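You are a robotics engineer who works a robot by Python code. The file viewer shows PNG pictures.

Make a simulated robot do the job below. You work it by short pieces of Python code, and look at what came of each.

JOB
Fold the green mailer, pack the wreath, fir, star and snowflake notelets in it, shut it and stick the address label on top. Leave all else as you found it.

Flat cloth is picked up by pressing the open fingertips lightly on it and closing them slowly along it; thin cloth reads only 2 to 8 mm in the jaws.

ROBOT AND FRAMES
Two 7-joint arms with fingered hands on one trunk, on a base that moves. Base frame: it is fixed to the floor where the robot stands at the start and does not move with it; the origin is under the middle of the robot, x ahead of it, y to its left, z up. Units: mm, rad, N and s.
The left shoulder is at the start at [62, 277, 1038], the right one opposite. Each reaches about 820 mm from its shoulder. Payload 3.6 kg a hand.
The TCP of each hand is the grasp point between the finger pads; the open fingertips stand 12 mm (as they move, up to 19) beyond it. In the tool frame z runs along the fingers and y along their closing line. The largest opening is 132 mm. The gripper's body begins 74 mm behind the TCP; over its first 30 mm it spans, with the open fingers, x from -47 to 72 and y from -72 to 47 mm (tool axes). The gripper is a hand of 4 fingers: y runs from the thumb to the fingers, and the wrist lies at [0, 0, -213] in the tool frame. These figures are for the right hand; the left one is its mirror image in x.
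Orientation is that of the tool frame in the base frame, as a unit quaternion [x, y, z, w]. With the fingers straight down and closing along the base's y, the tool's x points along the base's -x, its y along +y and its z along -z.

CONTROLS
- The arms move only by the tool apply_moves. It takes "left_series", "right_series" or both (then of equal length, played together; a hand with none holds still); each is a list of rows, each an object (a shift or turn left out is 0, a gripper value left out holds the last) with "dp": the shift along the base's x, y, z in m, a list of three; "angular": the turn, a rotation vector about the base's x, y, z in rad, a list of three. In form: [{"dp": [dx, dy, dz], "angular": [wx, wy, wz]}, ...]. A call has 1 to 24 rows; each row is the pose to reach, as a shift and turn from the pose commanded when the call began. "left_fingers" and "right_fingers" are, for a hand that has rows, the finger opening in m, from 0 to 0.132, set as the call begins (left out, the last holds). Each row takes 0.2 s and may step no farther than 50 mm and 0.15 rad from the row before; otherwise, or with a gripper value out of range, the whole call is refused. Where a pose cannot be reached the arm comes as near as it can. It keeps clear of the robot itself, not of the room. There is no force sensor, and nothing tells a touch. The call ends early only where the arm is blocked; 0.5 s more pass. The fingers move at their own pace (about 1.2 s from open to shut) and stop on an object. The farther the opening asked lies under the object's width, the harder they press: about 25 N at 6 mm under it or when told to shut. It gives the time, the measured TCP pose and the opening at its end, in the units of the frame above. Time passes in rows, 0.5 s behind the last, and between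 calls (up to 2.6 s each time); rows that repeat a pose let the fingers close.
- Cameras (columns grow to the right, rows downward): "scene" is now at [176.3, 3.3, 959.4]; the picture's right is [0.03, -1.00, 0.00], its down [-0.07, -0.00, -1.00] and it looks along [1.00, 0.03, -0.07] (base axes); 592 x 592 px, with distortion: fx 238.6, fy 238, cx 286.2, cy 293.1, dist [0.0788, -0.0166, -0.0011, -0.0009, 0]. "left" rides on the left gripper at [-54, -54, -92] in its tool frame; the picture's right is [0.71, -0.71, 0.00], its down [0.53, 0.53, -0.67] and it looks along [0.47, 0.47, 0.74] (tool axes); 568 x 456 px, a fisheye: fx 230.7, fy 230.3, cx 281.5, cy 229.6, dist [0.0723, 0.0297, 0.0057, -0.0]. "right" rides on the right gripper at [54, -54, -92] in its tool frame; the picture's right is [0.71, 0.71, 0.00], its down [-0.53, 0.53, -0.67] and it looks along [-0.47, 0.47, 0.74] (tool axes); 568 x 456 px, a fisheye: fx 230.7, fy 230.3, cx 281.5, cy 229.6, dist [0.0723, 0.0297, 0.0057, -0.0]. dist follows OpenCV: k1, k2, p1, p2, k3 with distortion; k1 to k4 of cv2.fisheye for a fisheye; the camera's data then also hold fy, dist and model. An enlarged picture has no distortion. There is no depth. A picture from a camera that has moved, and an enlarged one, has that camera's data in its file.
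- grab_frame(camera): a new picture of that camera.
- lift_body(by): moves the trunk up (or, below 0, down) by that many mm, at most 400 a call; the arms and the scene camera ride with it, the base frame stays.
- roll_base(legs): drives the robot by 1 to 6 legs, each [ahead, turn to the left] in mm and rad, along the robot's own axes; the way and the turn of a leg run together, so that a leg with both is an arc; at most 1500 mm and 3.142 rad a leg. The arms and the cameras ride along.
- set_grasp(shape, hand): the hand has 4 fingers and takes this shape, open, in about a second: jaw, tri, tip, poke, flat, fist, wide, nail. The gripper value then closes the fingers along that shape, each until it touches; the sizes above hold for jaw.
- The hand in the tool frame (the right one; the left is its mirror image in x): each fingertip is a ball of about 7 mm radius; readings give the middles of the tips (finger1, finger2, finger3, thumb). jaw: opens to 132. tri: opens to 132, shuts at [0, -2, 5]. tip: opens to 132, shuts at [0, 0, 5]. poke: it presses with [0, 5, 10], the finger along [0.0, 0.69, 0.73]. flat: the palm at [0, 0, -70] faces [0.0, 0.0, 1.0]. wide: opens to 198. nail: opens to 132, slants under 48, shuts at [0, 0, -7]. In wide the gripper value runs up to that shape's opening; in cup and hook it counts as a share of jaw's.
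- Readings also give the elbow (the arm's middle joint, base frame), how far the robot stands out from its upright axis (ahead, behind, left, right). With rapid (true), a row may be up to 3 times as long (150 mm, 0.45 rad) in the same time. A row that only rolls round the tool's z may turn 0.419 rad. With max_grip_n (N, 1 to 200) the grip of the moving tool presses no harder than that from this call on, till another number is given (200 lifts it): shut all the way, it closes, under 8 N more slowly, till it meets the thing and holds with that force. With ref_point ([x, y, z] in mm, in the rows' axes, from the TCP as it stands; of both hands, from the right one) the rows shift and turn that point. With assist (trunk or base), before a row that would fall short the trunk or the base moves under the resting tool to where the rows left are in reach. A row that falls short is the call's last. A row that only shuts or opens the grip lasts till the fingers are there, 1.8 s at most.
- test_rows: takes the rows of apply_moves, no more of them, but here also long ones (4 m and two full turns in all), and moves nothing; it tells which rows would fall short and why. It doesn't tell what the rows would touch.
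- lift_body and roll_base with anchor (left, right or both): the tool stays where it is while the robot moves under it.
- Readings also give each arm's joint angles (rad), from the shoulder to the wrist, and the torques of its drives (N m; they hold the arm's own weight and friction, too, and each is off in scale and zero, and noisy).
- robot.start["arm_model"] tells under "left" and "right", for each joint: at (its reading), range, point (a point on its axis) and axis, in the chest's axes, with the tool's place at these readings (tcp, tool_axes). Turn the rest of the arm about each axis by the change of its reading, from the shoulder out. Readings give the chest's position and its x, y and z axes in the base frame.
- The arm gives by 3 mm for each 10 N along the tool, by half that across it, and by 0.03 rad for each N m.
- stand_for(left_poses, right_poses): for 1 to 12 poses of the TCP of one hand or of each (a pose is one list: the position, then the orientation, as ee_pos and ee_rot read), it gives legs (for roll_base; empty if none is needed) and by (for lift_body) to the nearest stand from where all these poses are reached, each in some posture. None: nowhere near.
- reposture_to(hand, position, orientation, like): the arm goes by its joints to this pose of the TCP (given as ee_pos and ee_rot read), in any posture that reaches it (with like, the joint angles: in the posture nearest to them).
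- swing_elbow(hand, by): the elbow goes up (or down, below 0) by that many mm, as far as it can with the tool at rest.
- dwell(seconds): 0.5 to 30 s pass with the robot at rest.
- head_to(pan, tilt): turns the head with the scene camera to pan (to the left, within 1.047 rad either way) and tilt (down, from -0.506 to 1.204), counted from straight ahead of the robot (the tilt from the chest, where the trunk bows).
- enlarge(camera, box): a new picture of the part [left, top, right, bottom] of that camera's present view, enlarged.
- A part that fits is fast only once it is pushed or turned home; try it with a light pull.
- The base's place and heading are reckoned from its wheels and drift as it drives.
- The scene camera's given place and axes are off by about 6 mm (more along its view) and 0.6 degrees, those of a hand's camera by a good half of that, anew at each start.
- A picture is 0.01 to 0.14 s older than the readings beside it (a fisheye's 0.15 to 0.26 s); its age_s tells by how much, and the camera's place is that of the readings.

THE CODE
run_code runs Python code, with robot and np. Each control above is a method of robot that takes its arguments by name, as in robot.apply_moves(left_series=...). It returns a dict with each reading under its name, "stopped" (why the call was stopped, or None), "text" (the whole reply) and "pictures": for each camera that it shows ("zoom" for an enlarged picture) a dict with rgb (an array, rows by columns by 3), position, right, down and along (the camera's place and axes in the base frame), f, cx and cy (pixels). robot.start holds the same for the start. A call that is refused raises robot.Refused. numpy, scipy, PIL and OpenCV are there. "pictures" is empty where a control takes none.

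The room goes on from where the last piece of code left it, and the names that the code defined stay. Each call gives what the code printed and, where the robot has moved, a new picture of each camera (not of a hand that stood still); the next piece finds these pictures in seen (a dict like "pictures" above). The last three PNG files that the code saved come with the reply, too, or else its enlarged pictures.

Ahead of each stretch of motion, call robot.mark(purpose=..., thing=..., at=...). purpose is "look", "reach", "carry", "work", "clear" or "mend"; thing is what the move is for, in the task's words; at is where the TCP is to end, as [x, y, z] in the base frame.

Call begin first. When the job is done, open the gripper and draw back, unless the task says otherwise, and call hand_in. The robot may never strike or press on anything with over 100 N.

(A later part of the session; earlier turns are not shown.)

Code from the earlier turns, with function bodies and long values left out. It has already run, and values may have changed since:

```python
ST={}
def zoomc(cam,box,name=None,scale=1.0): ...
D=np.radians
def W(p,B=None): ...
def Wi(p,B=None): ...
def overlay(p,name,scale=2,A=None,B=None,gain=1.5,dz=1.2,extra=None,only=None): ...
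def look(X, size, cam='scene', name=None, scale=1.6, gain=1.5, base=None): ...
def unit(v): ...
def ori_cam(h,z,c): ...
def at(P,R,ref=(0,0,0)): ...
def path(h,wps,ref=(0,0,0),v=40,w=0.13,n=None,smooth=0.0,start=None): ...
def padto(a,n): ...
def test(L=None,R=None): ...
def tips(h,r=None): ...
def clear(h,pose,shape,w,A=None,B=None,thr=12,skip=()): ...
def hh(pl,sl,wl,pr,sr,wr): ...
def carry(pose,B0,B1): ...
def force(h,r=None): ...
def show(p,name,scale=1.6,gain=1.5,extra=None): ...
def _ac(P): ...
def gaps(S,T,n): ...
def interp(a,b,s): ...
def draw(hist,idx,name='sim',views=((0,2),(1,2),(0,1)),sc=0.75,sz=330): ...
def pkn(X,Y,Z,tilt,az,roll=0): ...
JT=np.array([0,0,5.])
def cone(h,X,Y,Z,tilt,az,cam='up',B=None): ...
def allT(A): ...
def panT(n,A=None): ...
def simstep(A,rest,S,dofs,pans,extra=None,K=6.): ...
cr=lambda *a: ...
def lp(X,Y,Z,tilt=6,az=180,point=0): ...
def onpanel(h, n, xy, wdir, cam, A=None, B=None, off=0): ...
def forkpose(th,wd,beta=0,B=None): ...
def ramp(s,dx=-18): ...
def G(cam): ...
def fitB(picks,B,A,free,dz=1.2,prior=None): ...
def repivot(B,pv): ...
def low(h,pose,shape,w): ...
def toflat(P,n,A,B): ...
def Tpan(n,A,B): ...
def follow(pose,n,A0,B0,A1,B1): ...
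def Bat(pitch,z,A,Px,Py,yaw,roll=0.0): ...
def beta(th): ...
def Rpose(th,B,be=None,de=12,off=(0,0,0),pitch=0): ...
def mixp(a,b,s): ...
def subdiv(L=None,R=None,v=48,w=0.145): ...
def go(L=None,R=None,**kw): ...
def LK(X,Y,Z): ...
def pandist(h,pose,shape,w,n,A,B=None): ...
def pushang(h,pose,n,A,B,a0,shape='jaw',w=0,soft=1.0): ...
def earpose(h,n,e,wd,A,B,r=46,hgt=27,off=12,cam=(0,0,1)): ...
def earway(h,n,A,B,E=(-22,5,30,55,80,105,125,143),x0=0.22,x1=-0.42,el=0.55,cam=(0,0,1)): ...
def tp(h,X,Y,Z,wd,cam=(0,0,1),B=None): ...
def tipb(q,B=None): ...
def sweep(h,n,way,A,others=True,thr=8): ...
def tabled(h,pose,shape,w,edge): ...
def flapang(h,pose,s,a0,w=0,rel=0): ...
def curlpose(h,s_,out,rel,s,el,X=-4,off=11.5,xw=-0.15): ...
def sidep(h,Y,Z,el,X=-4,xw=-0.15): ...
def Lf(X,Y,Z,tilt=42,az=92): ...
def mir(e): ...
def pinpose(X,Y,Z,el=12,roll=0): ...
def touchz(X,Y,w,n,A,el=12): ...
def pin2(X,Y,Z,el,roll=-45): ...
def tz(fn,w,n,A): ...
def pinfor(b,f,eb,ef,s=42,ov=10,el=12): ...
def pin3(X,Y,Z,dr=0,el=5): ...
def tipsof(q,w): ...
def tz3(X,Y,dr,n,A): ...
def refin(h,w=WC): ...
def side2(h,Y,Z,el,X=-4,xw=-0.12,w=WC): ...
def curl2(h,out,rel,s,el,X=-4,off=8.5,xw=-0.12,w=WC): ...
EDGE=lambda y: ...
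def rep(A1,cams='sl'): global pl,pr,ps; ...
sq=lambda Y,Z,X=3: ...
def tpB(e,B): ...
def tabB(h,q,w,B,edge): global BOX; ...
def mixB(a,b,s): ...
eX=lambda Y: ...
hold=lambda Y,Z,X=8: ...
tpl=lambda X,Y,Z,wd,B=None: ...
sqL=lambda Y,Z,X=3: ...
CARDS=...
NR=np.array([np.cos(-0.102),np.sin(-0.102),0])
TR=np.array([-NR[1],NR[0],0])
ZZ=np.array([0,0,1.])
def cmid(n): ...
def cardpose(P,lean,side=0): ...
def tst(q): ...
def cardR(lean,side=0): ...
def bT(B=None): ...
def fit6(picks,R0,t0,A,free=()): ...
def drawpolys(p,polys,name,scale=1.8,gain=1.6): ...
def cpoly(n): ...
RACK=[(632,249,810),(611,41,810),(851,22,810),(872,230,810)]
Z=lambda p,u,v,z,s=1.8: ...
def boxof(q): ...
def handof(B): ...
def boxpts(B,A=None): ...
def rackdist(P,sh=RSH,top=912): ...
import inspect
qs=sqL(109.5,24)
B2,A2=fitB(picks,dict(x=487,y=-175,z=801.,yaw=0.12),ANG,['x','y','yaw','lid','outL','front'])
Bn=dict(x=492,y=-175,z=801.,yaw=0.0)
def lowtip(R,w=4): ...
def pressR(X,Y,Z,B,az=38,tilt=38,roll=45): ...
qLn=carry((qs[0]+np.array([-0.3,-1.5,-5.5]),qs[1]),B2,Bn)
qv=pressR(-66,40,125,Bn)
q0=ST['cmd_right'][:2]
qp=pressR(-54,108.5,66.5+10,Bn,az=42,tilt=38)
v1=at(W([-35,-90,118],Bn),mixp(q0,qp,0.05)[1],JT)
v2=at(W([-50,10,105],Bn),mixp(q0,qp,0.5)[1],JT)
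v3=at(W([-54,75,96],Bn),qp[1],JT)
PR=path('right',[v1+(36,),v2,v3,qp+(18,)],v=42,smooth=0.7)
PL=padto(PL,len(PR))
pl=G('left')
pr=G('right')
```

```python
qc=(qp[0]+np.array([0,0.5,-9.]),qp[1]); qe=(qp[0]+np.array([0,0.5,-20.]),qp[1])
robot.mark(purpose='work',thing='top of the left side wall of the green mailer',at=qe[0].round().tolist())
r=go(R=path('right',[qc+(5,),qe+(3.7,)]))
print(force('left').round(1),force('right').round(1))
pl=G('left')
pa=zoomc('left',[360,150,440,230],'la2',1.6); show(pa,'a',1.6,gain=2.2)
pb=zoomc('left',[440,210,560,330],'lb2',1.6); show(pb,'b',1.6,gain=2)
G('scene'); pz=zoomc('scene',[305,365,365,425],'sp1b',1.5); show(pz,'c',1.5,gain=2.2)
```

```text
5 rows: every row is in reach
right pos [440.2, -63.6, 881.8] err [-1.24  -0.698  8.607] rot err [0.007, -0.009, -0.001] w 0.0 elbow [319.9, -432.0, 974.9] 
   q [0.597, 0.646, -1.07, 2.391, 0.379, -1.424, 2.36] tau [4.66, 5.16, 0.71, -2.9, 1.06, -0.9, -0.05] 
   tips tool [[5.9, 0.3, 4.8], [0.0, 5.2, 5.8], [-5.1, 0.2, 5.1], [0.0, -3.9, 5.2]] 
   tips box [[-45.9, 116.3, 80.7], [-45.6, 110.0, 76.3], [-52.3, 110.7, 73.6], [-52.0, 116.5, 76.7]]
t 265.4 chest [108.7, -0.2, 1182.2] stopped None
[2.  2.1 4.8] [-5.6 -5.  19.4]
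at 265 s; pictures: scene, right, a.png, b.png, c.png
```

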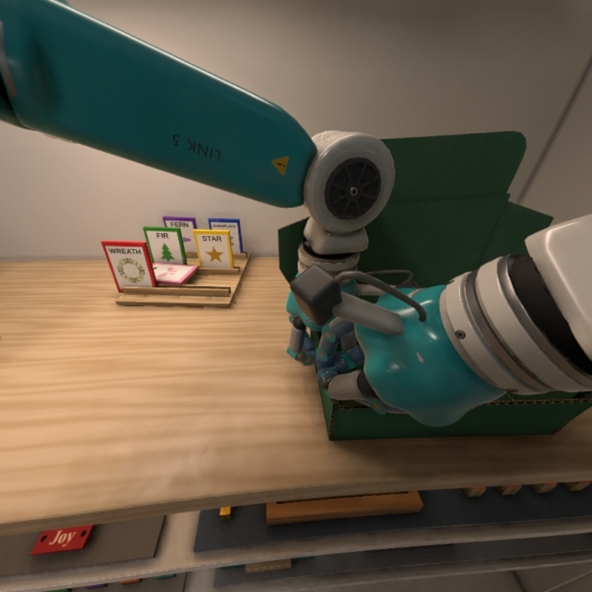

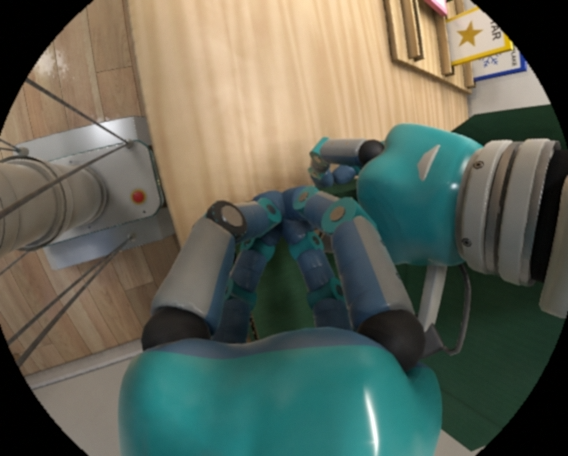

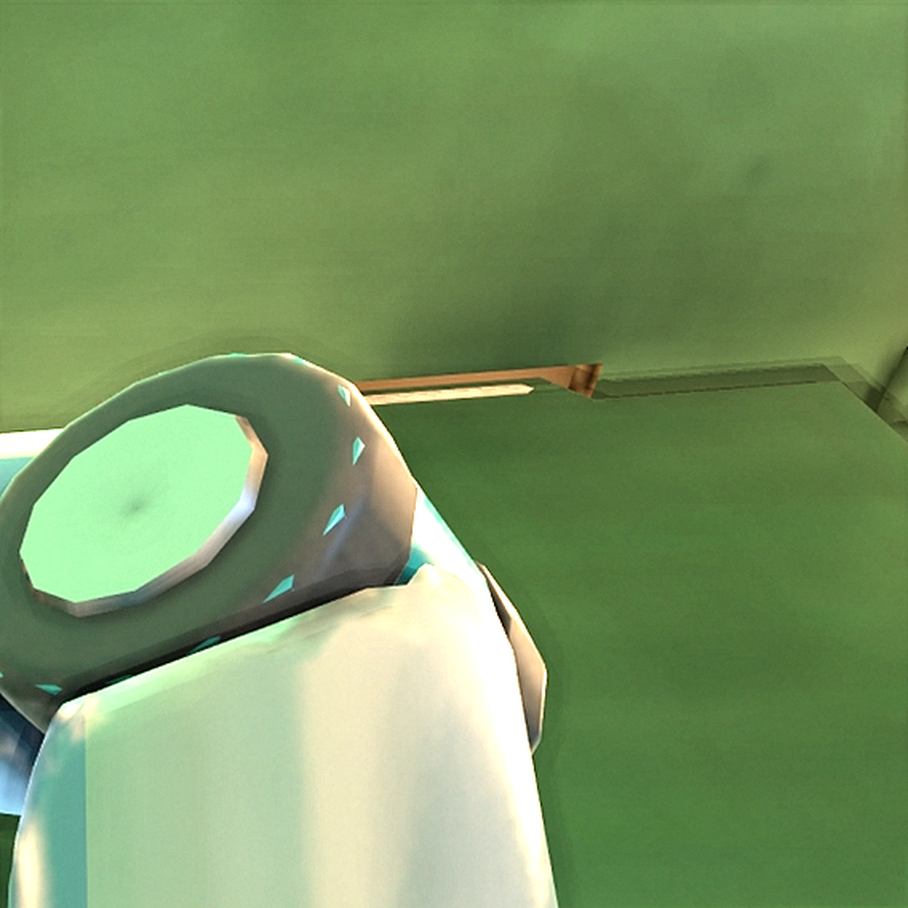

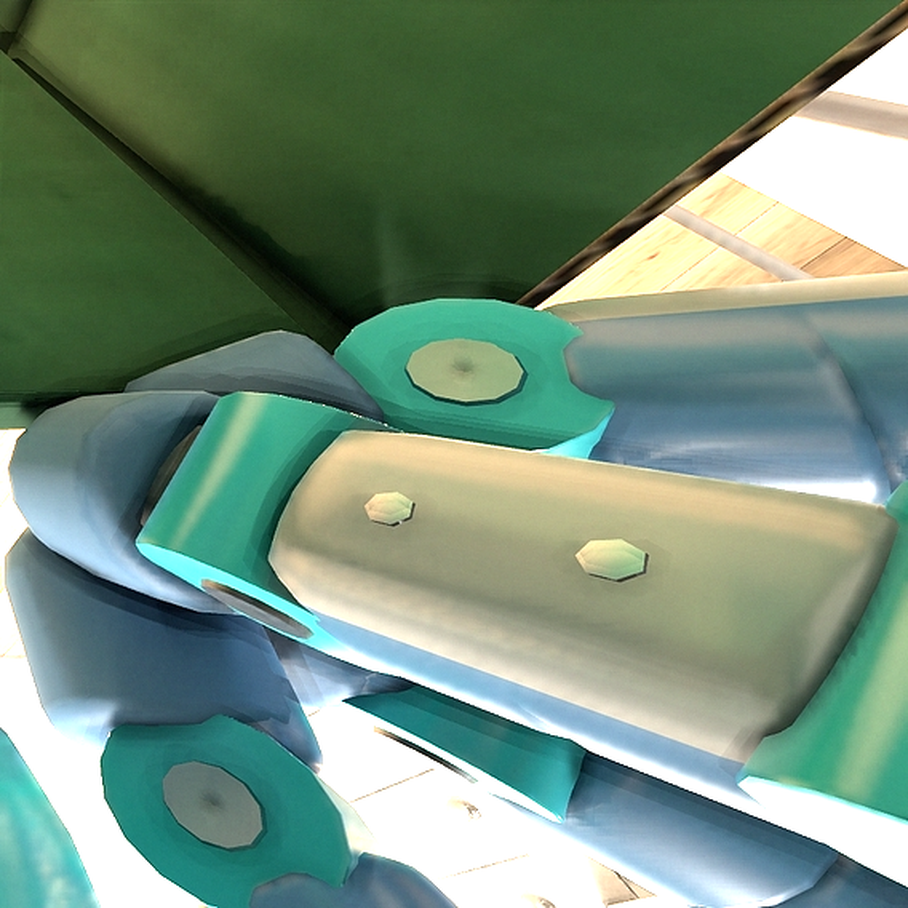

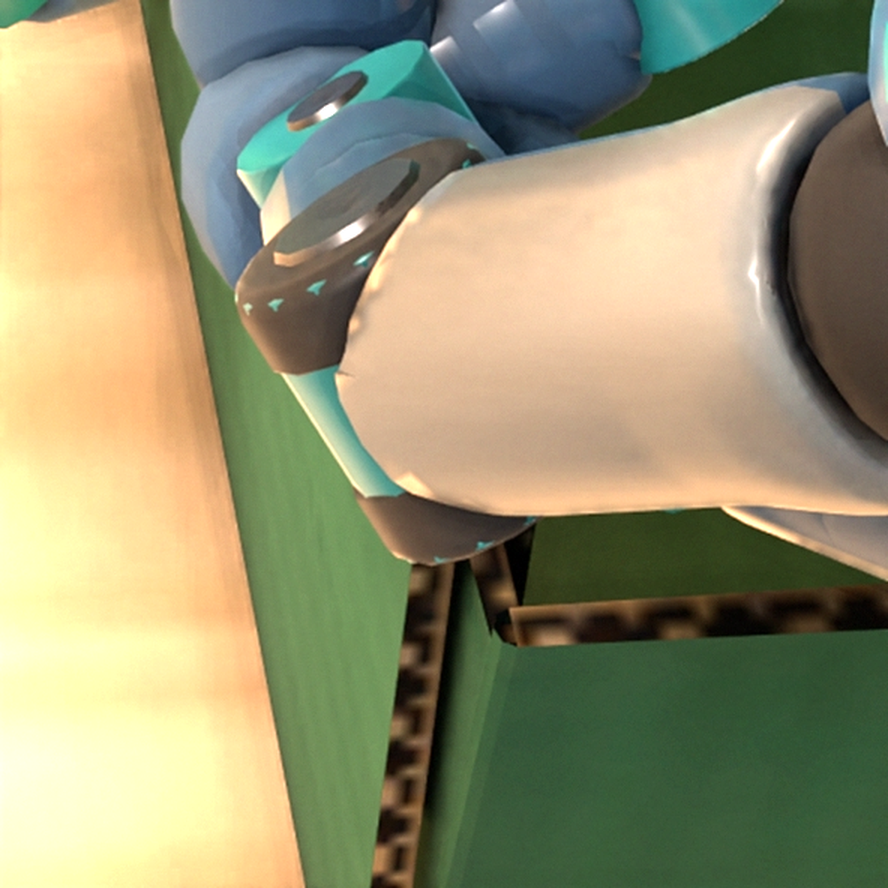

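```python
qe2=(qe[0]+np.array([0,-3.5,-4.]),qe[1])
robot.mark(purpose='work',thing='top of the left side wall of the green mailer',at=qe2[0].round().tolist())
r=go(R=path('right',[qe2+(3,)]))
print(force('left').round(1),force('right').round(1))
G('left'); pa=zoomc('left',[360,150,440,230],'la3',1.6); show(pa,'a',1.6,gain=2.2)
r=go(L=[ST['cmd_left'][:2]],lf=0,max_grip_n=8)
print(force('left').round(1),force('right').round(1),Wi(tips('right')).round(1))
pl=G('left'); pa=zoomc('left',[360,150,440,230],'la4',1.6); show(pa,'b',1.6,gain=2.2)
```

```text
2 rows: every row is in reach
right pos [438.5, -65.4, 882.1] err [-2.94   1.002 12.907] rot err [0.012, -0.014, 0.003] w 0.0 elbow [314.8, -434.7, 975.8] 
   q [0.588, 0.656, -1.07, 2.395, 0.372, -1.408, 2.356] tau [1.08, 7.35, -1.68, -4.81, 1.72, -1.65, -0.06] 
   tips tool [[5.9, 0.3, 4.8], [0.0, 5.2, 5.8], [-4.1, -0.1, 3.8], [-0.1, -4.9, 6.0]] 
   tips box [[-47.7, 114.5, 81.1], [-47.3, 108.2, 76.6], [-54.1, 109.1, 75.6], [-54.0, 115.7, 76.4]]
t 266.1 chest [108.6, -0.1, 1182.2] stopped None
[2.7 0.7 4.3] [-5.4 -4.6 26.9]
1 rows: every row is in reach
left pos [519.8, -64.0, 825.4] err [0.578 0.768 0.906] rot err [0.0, -0.003, 0.008] w 33.1 elbow [444.2, 205.7, 1129.1] 
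   q [1.436, 0.103, -1.562, 1.25, -1.742, 1.253, -1.012] tau [14.23, 1.38, 3.81, 1.3, 0.56, -0.28, 0.01] 
   tips tool [[-13.2, 0.0, 1.4], [-0.4, 13.0, -0.3], [10.3, 0.4, 0.3], [0.7, -16.8, 1.4]] 
   tips box [[36.1, 100.6, 23.5], [38.2, 118.8, 25.2], [21.7, 119.3, 23.7], [14.3, 101.1, 22.3]]
t 266.8 chest [108.6, -0.2, 1182.1] stopped None
[2.2 1.5 5.2] [-3.9 -4.2 26. ] [[-47.6 114.3  80.9]
 [-47.2 108.   76.4]
 [-54.  108.9  75.4]
 [-53.9 115.5  76.2]]
at 267 s; pictures: scene, a.png, b.png
```

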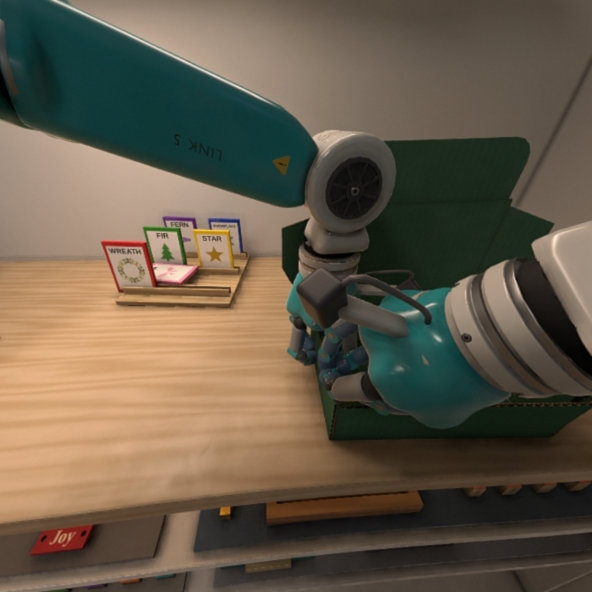

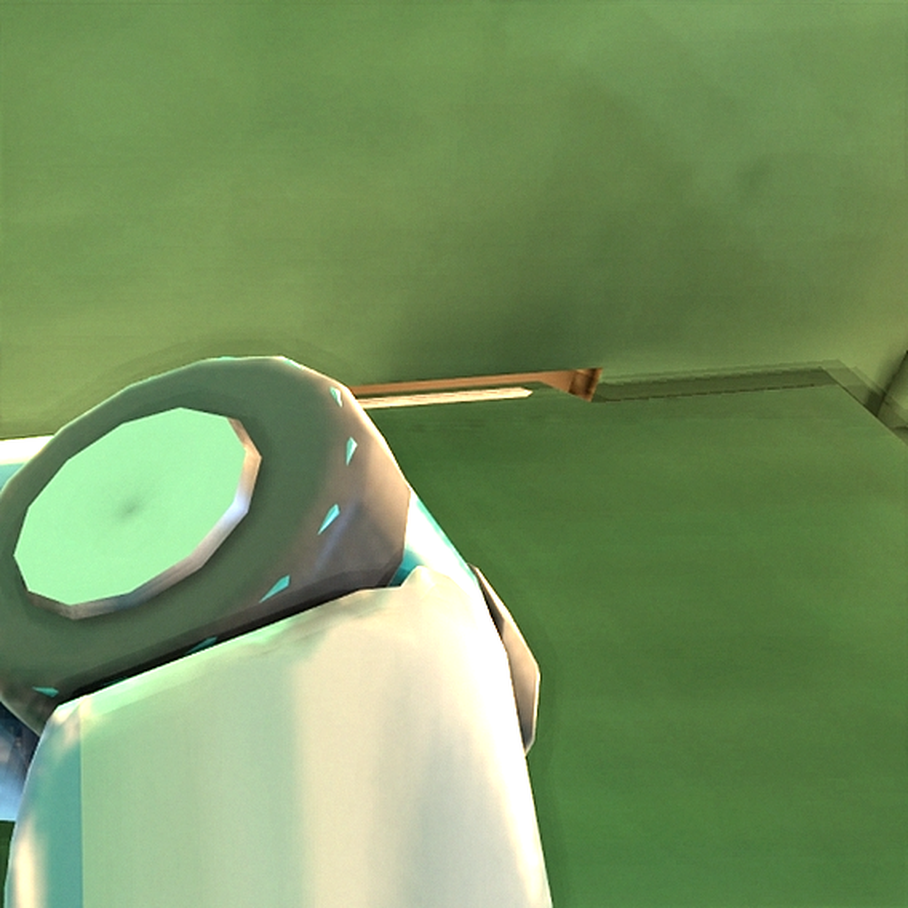

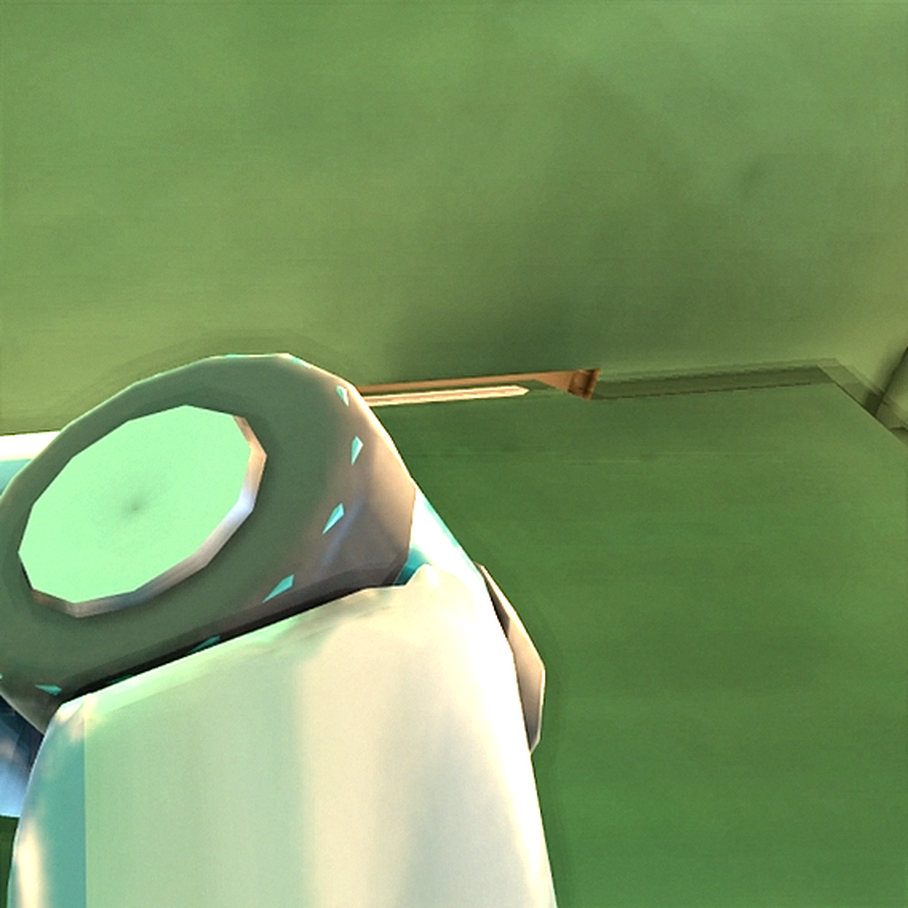

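```python
robot.mark(purpose='clear',thing='left side wall of the green mailer',at=ST['cmd_left'][0].round().tolist())
r=go(L=[ST['cmd_left'][:2]],lf=54)
print(force('left').round(1),force('right').round(1),Wi(tips('right')).round(1))
pl=G('left'); show(pl,'l',1.6,gain=2); pa=zoomc('left',[360,150,440,230],'la5',1.6); show(pa,'b',1.6,gain=2.2)
pa=zoomc('left',[240,150,320,230],'la6',1.6); show(pa,'c',1.6,gain=2.2)
```

```text
1 rows: every row is in reach
left pos [519.3, -65.0, 825.9] err [ 0.078 -0.232  1.406] rot err [0.0, -0.003, 0.006] w 54.8 elbow [444.2, 205.7, 1129.1] 
   q [1.438, 0.103, -1.559, 1.246, -1.738, 1.253, -1.018] tau [14.49, 1.89, 3.31, -0.31, -0.03, -0.14, -0.04] 
   tips tool [[-33.6, -0.7, 4.7], [0.3, 33.4, 4.5], [33.7, 0.5, 5.5], [0.3, -34.2, 4.6]] 
   tips box [[47.8, 83.2, 21.4], [53.5, 130.9, 21.7], [7.1, 136.7, 18.2], [0.6, 89.0, 19.0]]
t 268.9 chest [108.2, -0.2, 1182.1] stopped None
[-0.8  0.7  6.7] [-3.1 -4.2 24.9] [[-47.5 114.2  80.6]
 [-47.1 107.9  76.1]
 [-53.9 108.8  75.1]
 [-53.8 115.4  75.9]]
at 269 s; pictures: scene, left, l.png, b.png, c.png
```

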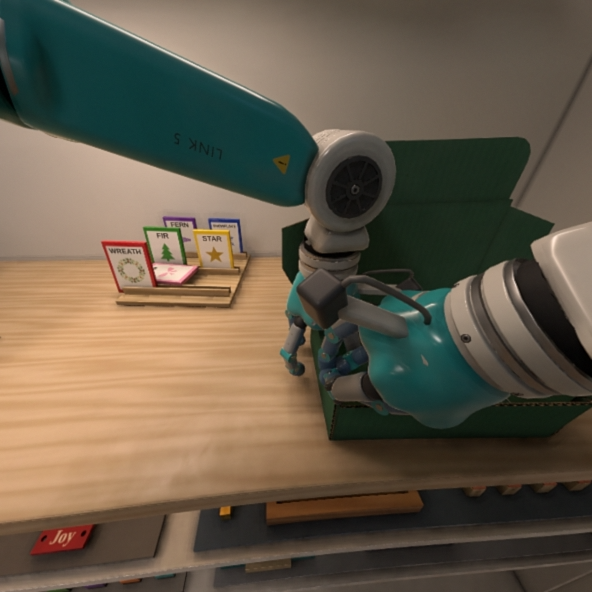

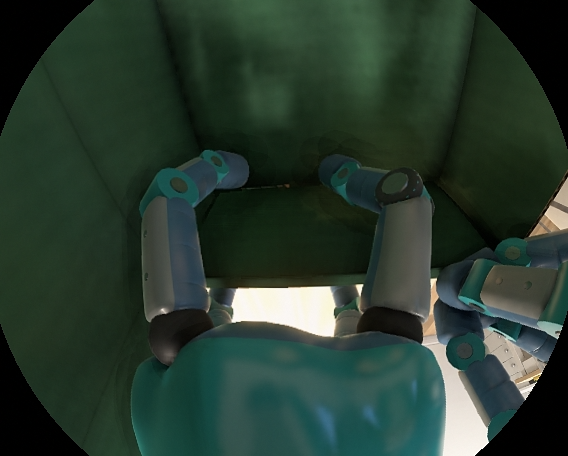

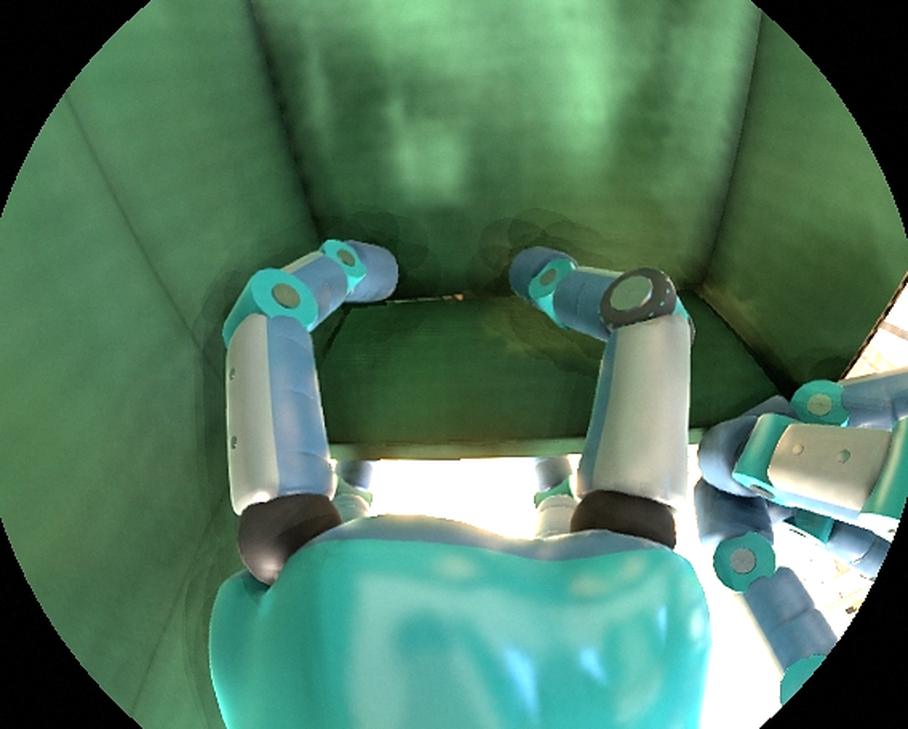

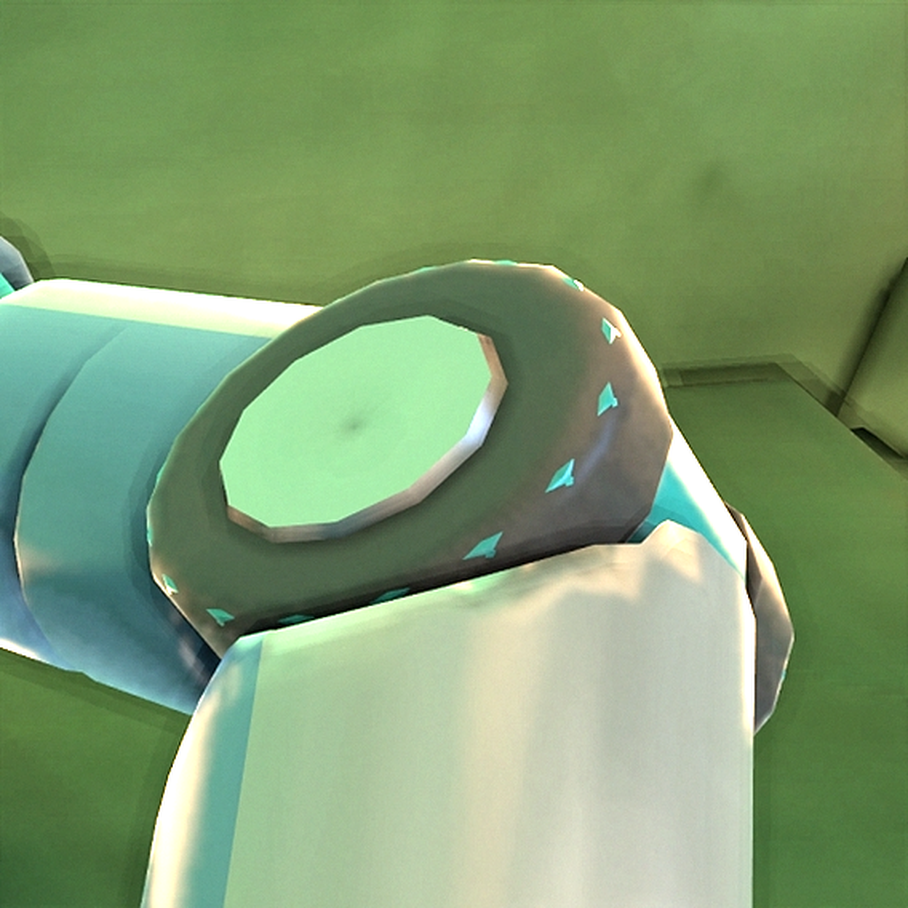

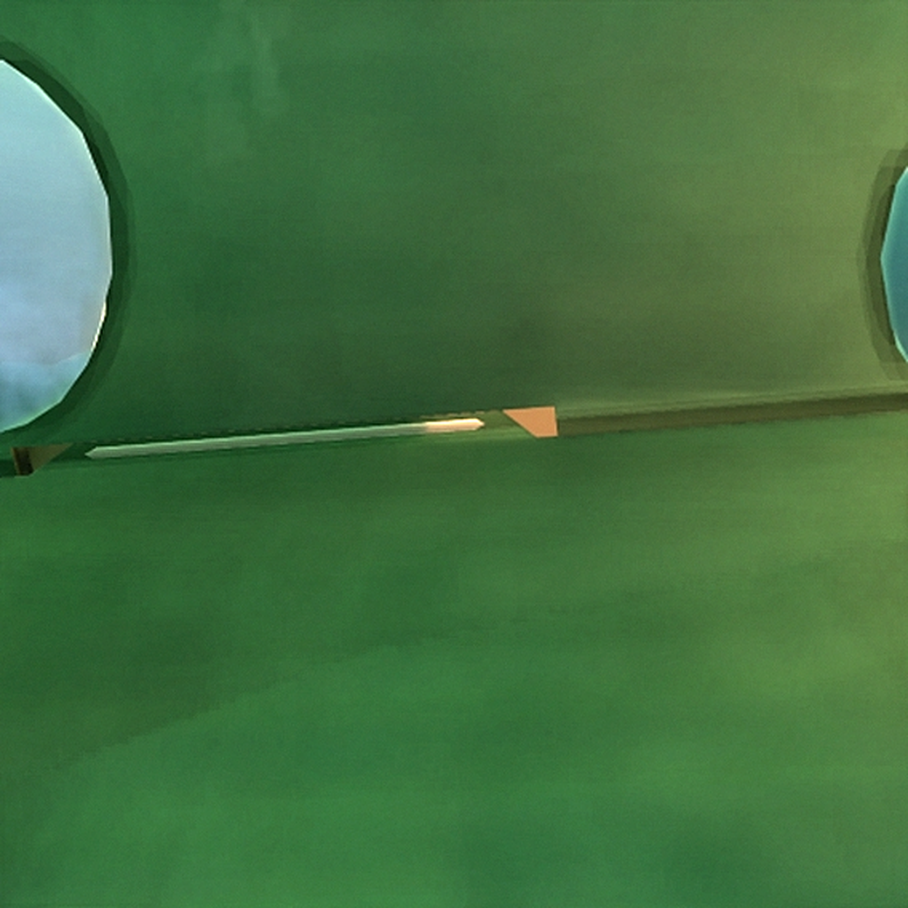

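```python
qe3=(qe2[0]+np.array([1.0,-2.0,-5.]),qe2[1])
robot.mark(purpose='work',thing='top of the left side wall of the green mailer',at=qe3[0].round().tolist())
r=go(R=path('right',[qe3+(3,)]))
print(force('right').round(1)); print(r['text'][:1500])
G('left'); pa=zoomc('left',[240,150,320,230],'la7',1.6); show(pa,'c',1.6,gain=2.2)
pa=zoomc('left',[400,150,560,310],'la8',1.6); show(pa,'b',1.6,gain=2.2)
```

```text
2 rows: every row is in reach
right pos [440.4, -65.9, 880.6] err [-2.04   2.502 16.407] rot err [0.017, -0.021, 0.003] w 0.0 elbow [314.8, -438.0, 976.3] 
   q [0.579, 0.663, -1.07, 2.395, 0.361, -1.395, 2.351] tau [-1.56, 9.15, -4.18, -6.02, 3.02, -2.3, -0.07] 
   tips tool [[5.9, 0.3, 4.8], [0.0, 5.2, 5.8], [-4.1, -0.1, 3.8], [-0.1, -4.9, 6.0]] 
   tips box [[-45.8, 114.0, 79.7], [-45.4, 107.7, 75.1], [-52.2, 108.7, 74.1], [-52.1, 115.2, 74.9]]
t 269.5 chest [108.0, -0.6, 1182.9] stopped None
[-2.2 -4.1 33.5]
time: 269.5
left_ee_pos: [518.8, -64.9, 826.2]
left_ee_rot: [0.436, 0.9, 0.009, 0.025]
left_width: 54.8
left_shape: jaw
left_fingertips: [[-33.6, -0.7, 4.7], [0.3, 33.4, 4.5], [33.7, 0.5, 5.5], [0.3, -34.2, 4.6]]
left_joint angles: [1.436, 0.103, -1.559, 1.246, -1.738, 1.251, -1.018]
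left_joint torques: [14.29, 1.99, 3.2, -0.31, -0.1, -0.16, 0.01]
left_elbow: [444.2, 205.7, 1129.1]
right_ee_pos: [440.4, -65.9, 880.6]
right_ee_rot: [0.878, 0.339, 0.316, -0.121]
right_width: 0.0
right_shape: jaw
right_fingertips: [[5.9, 0.3, 4.8], [0.0, 5.2, 5.8], [-4.1, -0.1, 3.8], [-0.1, -4.9, 6.0]]
right_joint angles: [0.579, 0.663, -1.07, 2.395, 0.361, -1.395, 2.351]
right_joint torques: [-1.56, 9.15, -4.18, -6.02, 3.02, -2.3, -0.07]
right_elbow: [314.8, -438.0, 976.3]
right joints allow a turn about the tool's z of: [1.745, -4.887]
trunk travel left (down, up): [-460.0, 216.0]
robot x, y, heading: [106.9, -0.9, 0.006]
stands out: [467.0, 251.0, 352.0, 505.0]
chest position: [108.0, -0.6, 1182.9]
chest axes: [[0.9999, 0.0022, -0.0171], [-0.0022, 1.0, -0.0003], [0.0171, 0.0003, 0.9999]]
head pan, tilt: [-0.051, 0.55]
at 270 s; pictures: scene, c.png, b.png
```

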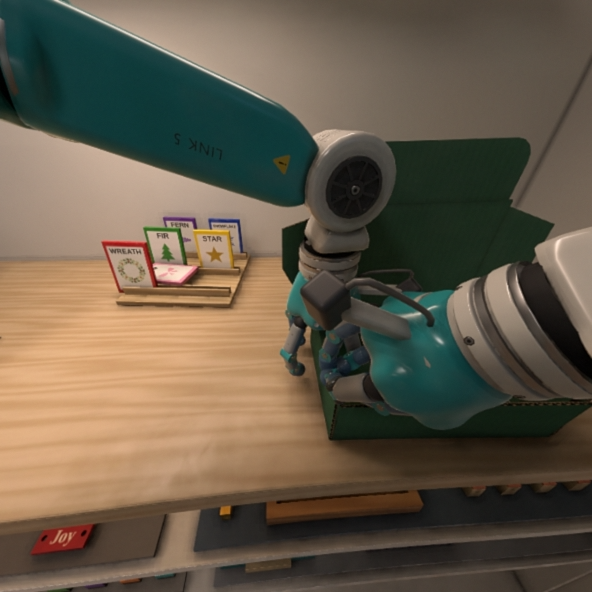

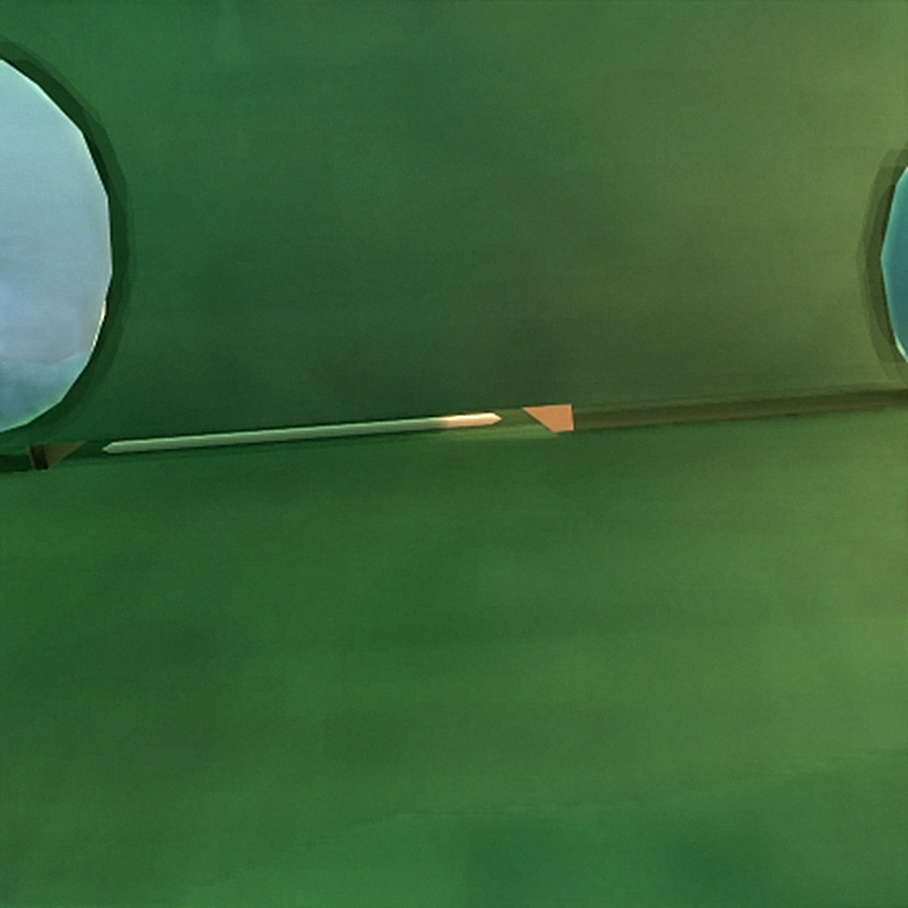

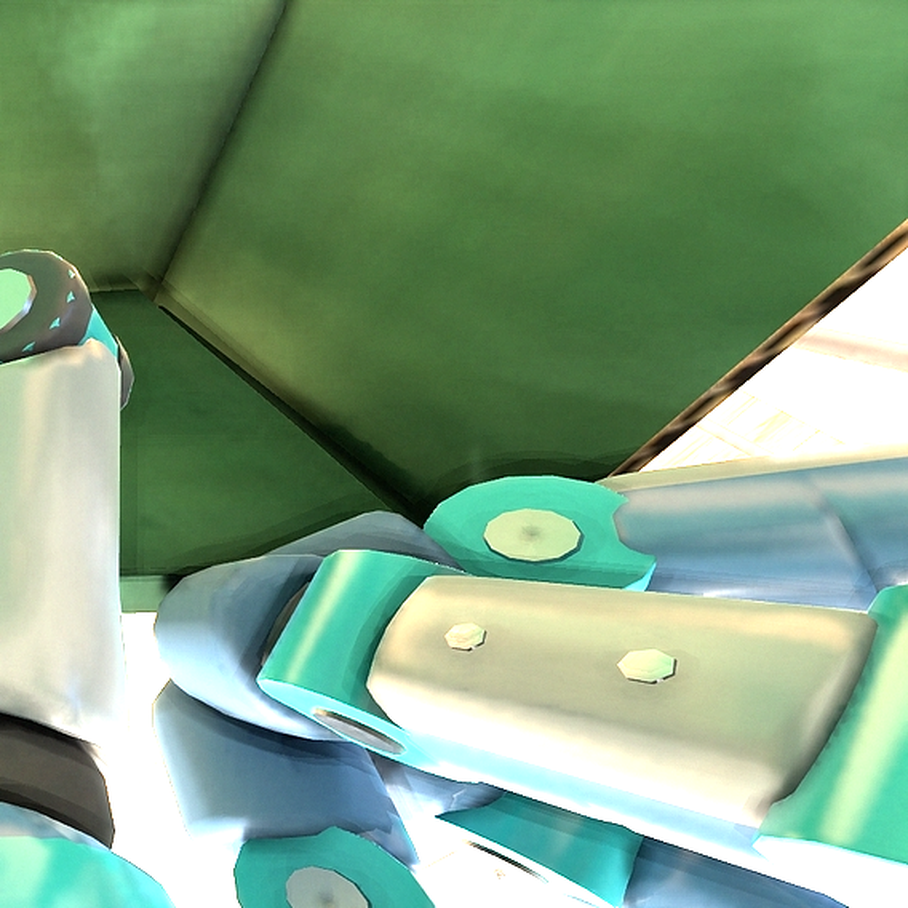

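```python
robot.mark(purpose='clear',thing='top of the left side wall of the green mailer',at=v3[0].round().tolist())
r=go(R=path('right',[(qp[0]+np.array([0,0,-4.]),qp[1],10),v3+(25,)],smooth=0.3))
G('left'); pa=zoomc('left',[240,150,320,230],'la9',1.6); show(pa,'c',1.6,gain=2.2)
pl=G('left'); show(pl,'l',1.6,gain=2)
G('scene'); pz=zoomc('scene',[305,365,365,425],'sp1c',1.5); show(pz,'a',1.5,gain=2.2)
```

```text
5 rows: every row is in reach
right pos [435.9, -101.6, 899.5] err [ 0.188  0.46  -1.44 ] rot err [-0.0, -0.002, -0.002] w 0.0 elbow [304.0, -472.3, 997.6] 
   q [0.572, 0.785, -0.99, 2.498, 0.475, -1.41, 2.346] tau [8.93, 4.32, 5.28, 1.38, -0.4, 0.38, -0.01] 
   tips tool [[5.9, 0.3, 4.8], [0.0, 5.2, 5.8], [-5.6, -0.5, 6.2], [-0.7, -3.7, 4.9]] 
   tips box [[-50.2, 78.3, 98.4], [-50.0, 71.9, 93.9], [-56.9, 73.4, 90.2], [-56.7, 77.8, 94.2]]
t 271.1 chest [109.9, -0.4, 1182.1] stopped None
at 271 s; pictures: scene, right, c.png, l.png, a.png
```

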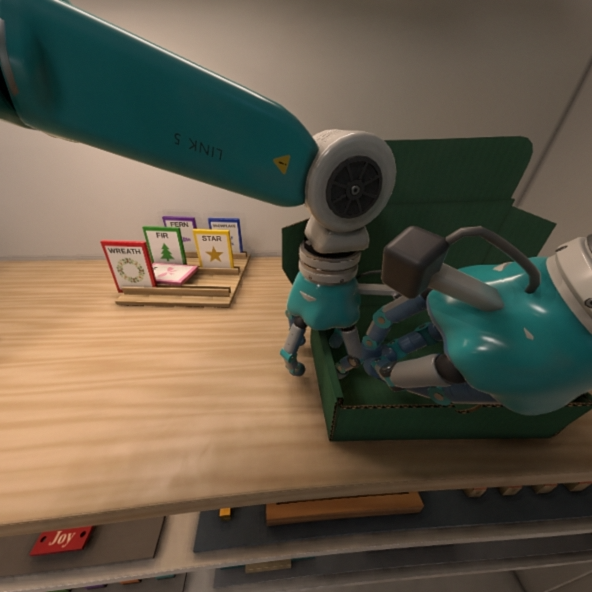

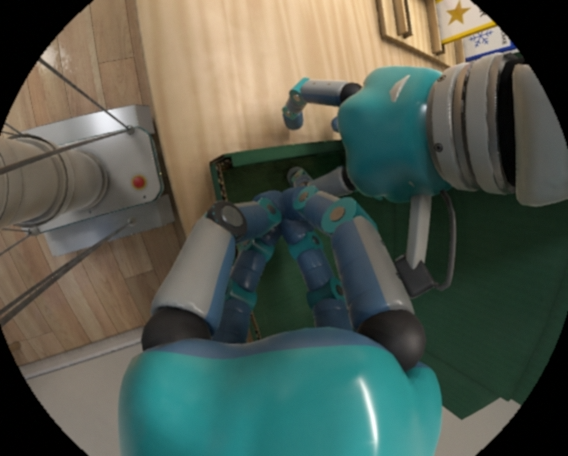

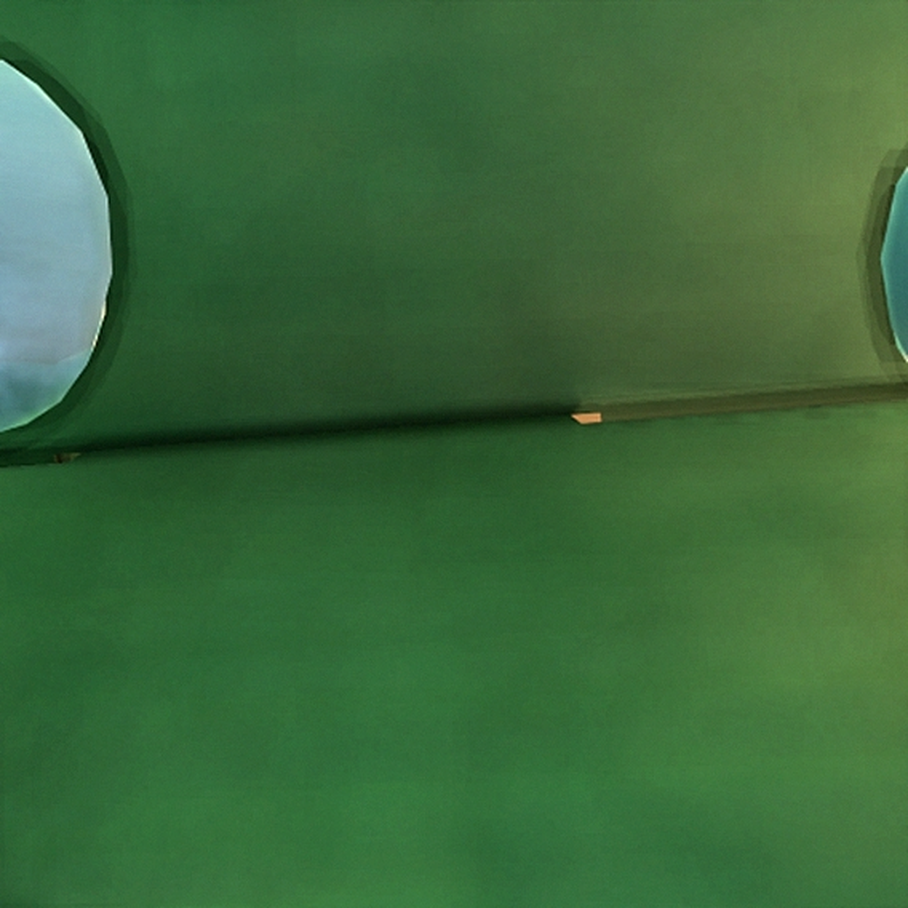

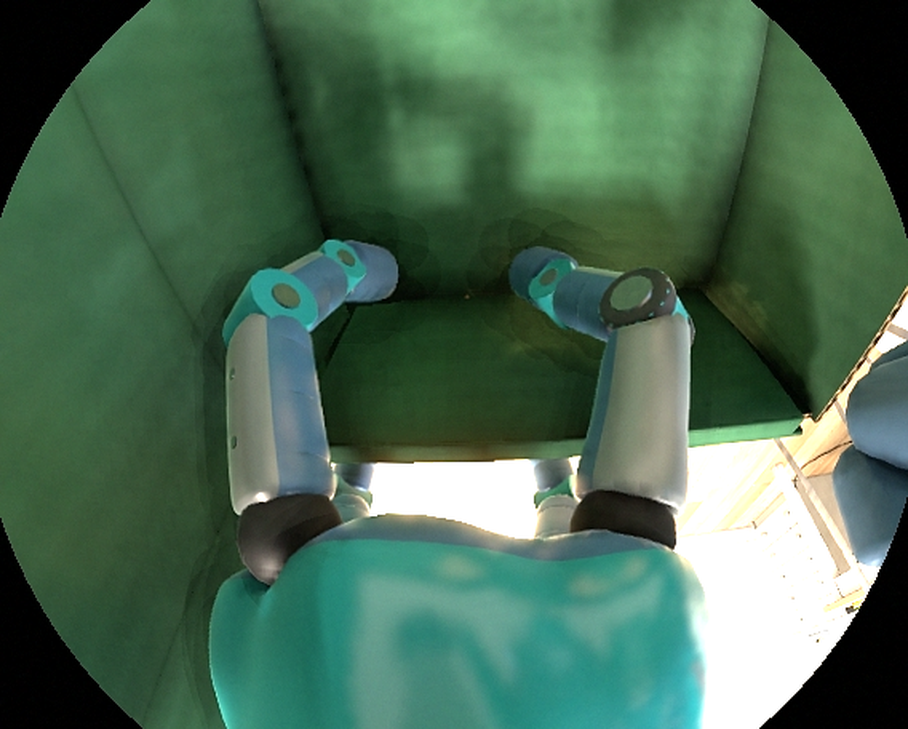

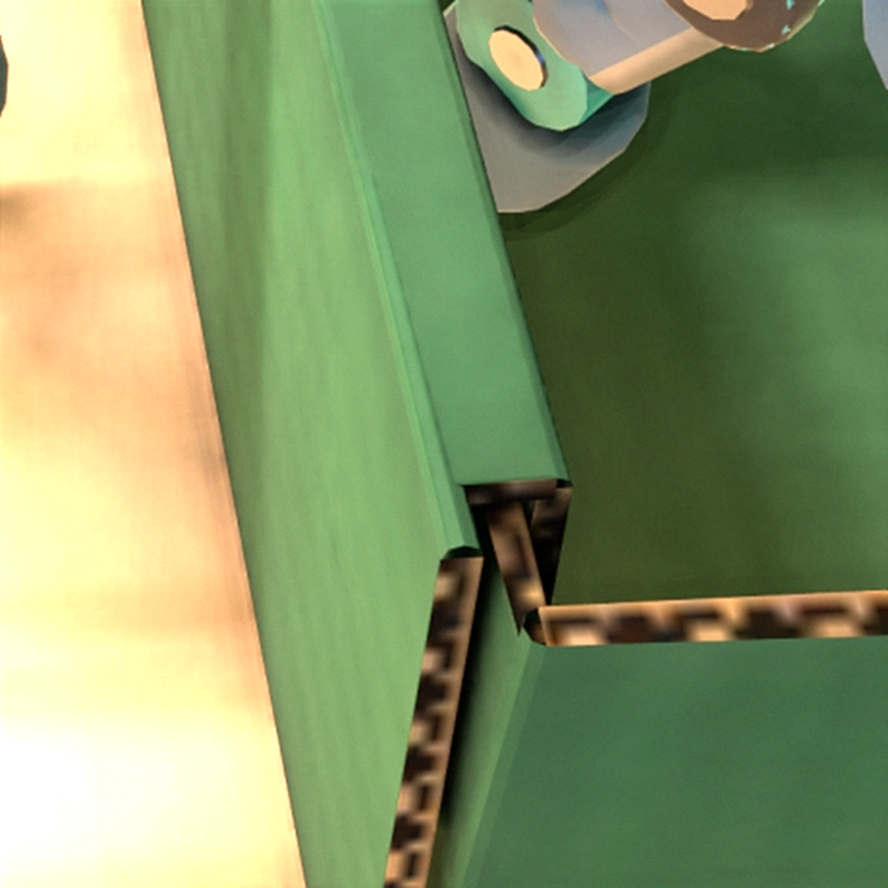

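```python
print(RACK, CARDS, NR,TR)
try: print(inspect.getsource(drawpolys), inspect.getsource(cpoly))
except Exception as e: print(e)
pk=look([760,170,850],170,'scene','rk2',1.8,gain=1.3)
```

```text
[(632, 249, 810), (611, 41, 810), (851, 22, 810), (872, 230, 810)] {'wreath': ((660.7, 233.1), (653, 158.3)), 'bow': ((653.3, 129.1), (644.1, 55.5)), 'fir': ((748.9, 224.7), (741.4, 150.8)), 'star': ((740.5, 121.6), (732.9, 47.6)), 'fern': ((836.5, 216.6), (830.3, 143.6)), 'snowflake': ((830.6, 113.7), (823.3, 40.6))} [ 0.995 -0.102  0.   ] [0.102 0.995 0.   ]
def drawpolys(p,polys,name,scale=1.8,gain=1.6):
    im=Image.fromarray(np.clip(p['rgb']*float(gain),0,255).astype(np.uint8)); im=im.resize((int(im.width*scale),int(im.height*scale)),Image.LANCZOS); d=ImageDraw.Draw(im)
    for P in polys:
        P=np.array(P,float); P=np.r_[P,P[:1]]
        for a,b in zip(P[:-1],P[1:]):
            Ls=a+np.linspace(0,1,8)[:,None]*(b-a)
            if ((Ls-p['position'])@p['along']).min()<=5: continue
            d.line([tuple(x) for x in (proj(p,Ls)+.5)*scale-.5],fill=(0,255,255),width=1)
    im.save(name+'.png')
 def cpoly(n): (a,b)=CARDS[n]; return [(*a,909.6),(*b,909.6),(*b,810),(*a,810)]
at 271 s; pictures: rk2.png
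```

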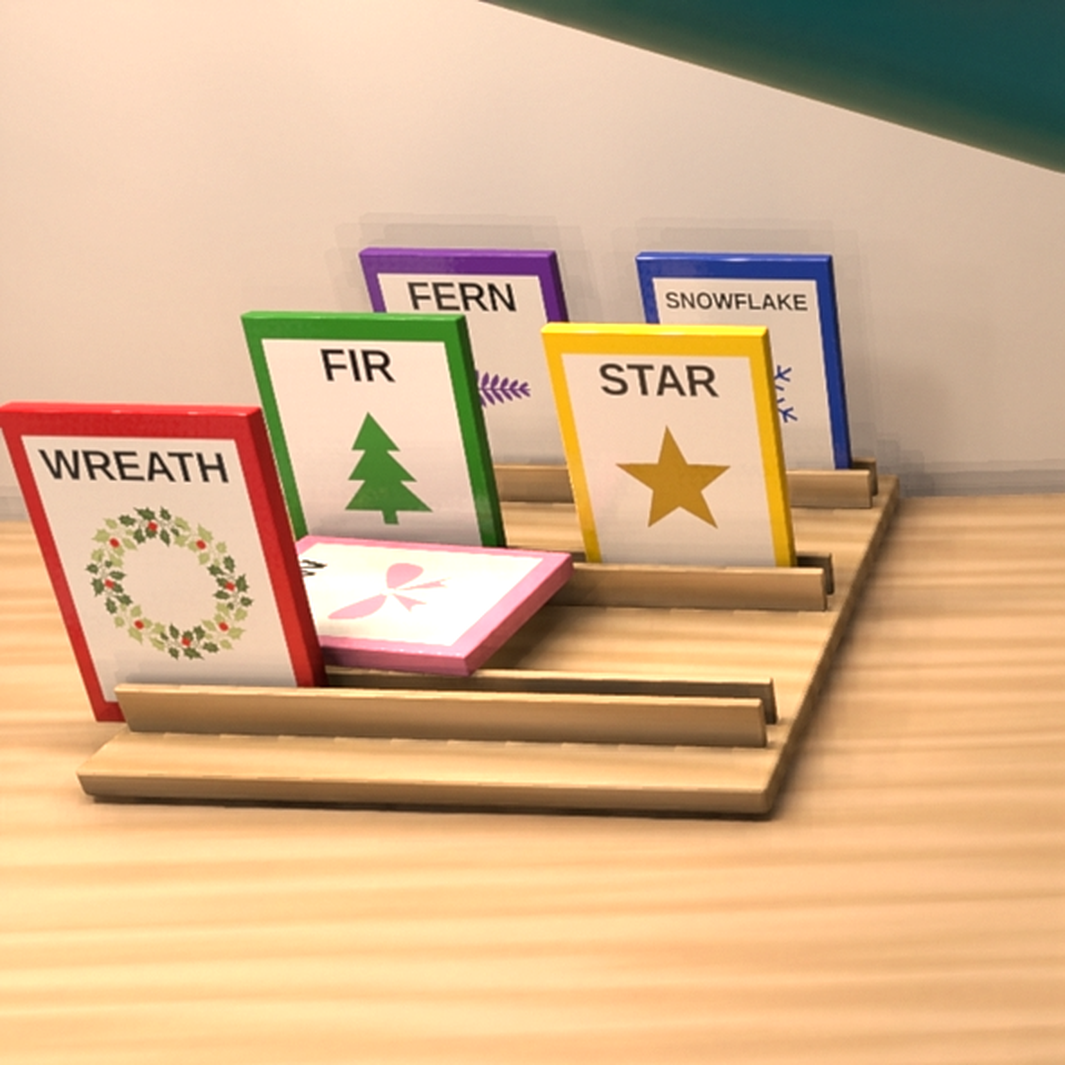

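```python
for n,(u,v,z) in dict(FL=(77,777,810),FR=(767,795,810),BR=(897,477,810),r1bot=(766,746,810),r1botL=(130,731,810),r2bot=(776,723,810),row2bot=(825,611,810),row3bot=(871,509,810)).items(): print(n,Z(pk,u,v,z).round(1))
P0=Z(pk,766,746,810)
for z in (822,824,826,828): print(z,Z(pk,760,703,z).round(1),Z(pk,772,680,z).round(1),Z(pk,115,688,z).round(1))
for n,(u,v) in dict(wR=(251,415),firL=(241,319),firR=(459,323),starL=(541,332),starR=(767,335),snL=(636,259),snR=(832,261)).items(): print(n,Z(pk,u,v,909.6).round(1))
for n,(u,v) in dict(b1=(467,659),b2=(571,553),b3=(307,535)).items(): print(n,Z(pk,u,v,835).round(1))
```

```text
FL [677.  284.1 810. ]
FR [660.1  77.7 810. ]
BR [899.3  59.2 810. ]
r1bot [686.9  82.2 810. ]
r1botL [702.6 281.5 810. ]
r2bot [700.3  81.1 810. ]
row2bot [776.3  74.9 810. ]
row3bot [865.9  67.1 810. ]
822 [692.8  83.5 822. ] [706.8  81.9 822. ] [708.9 285.2 822. ]
824 [689.4  82.7 824. ] [703.3  81.2 824. ] [705.4 282.7 824. ]
826 [686.1  82.  826. ] [699.9  80.4 826. ] [701.9 280.3 826. ]
828 [682.8  81.2 828. ] [696.4  79.7 828. ] [698.4 277.9 828. ]
wR [710.6 218.9 909.6]
firL [801.8 261.7 909.6]
firR [795.7 188.3 909.6]
starL [785.3 158.6 909.6]
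starR [780.3  84.5 909.6]
snL [874.1 147.9 909.6]
snR [869.8  73.9 909.6]
b1 [700.3 171.8 835. ]
b2 [774.7 159.9 835. ]
b3 [792.6 256.9 835. ]
at 271 s; pictures: none, as the robot has not moved
```

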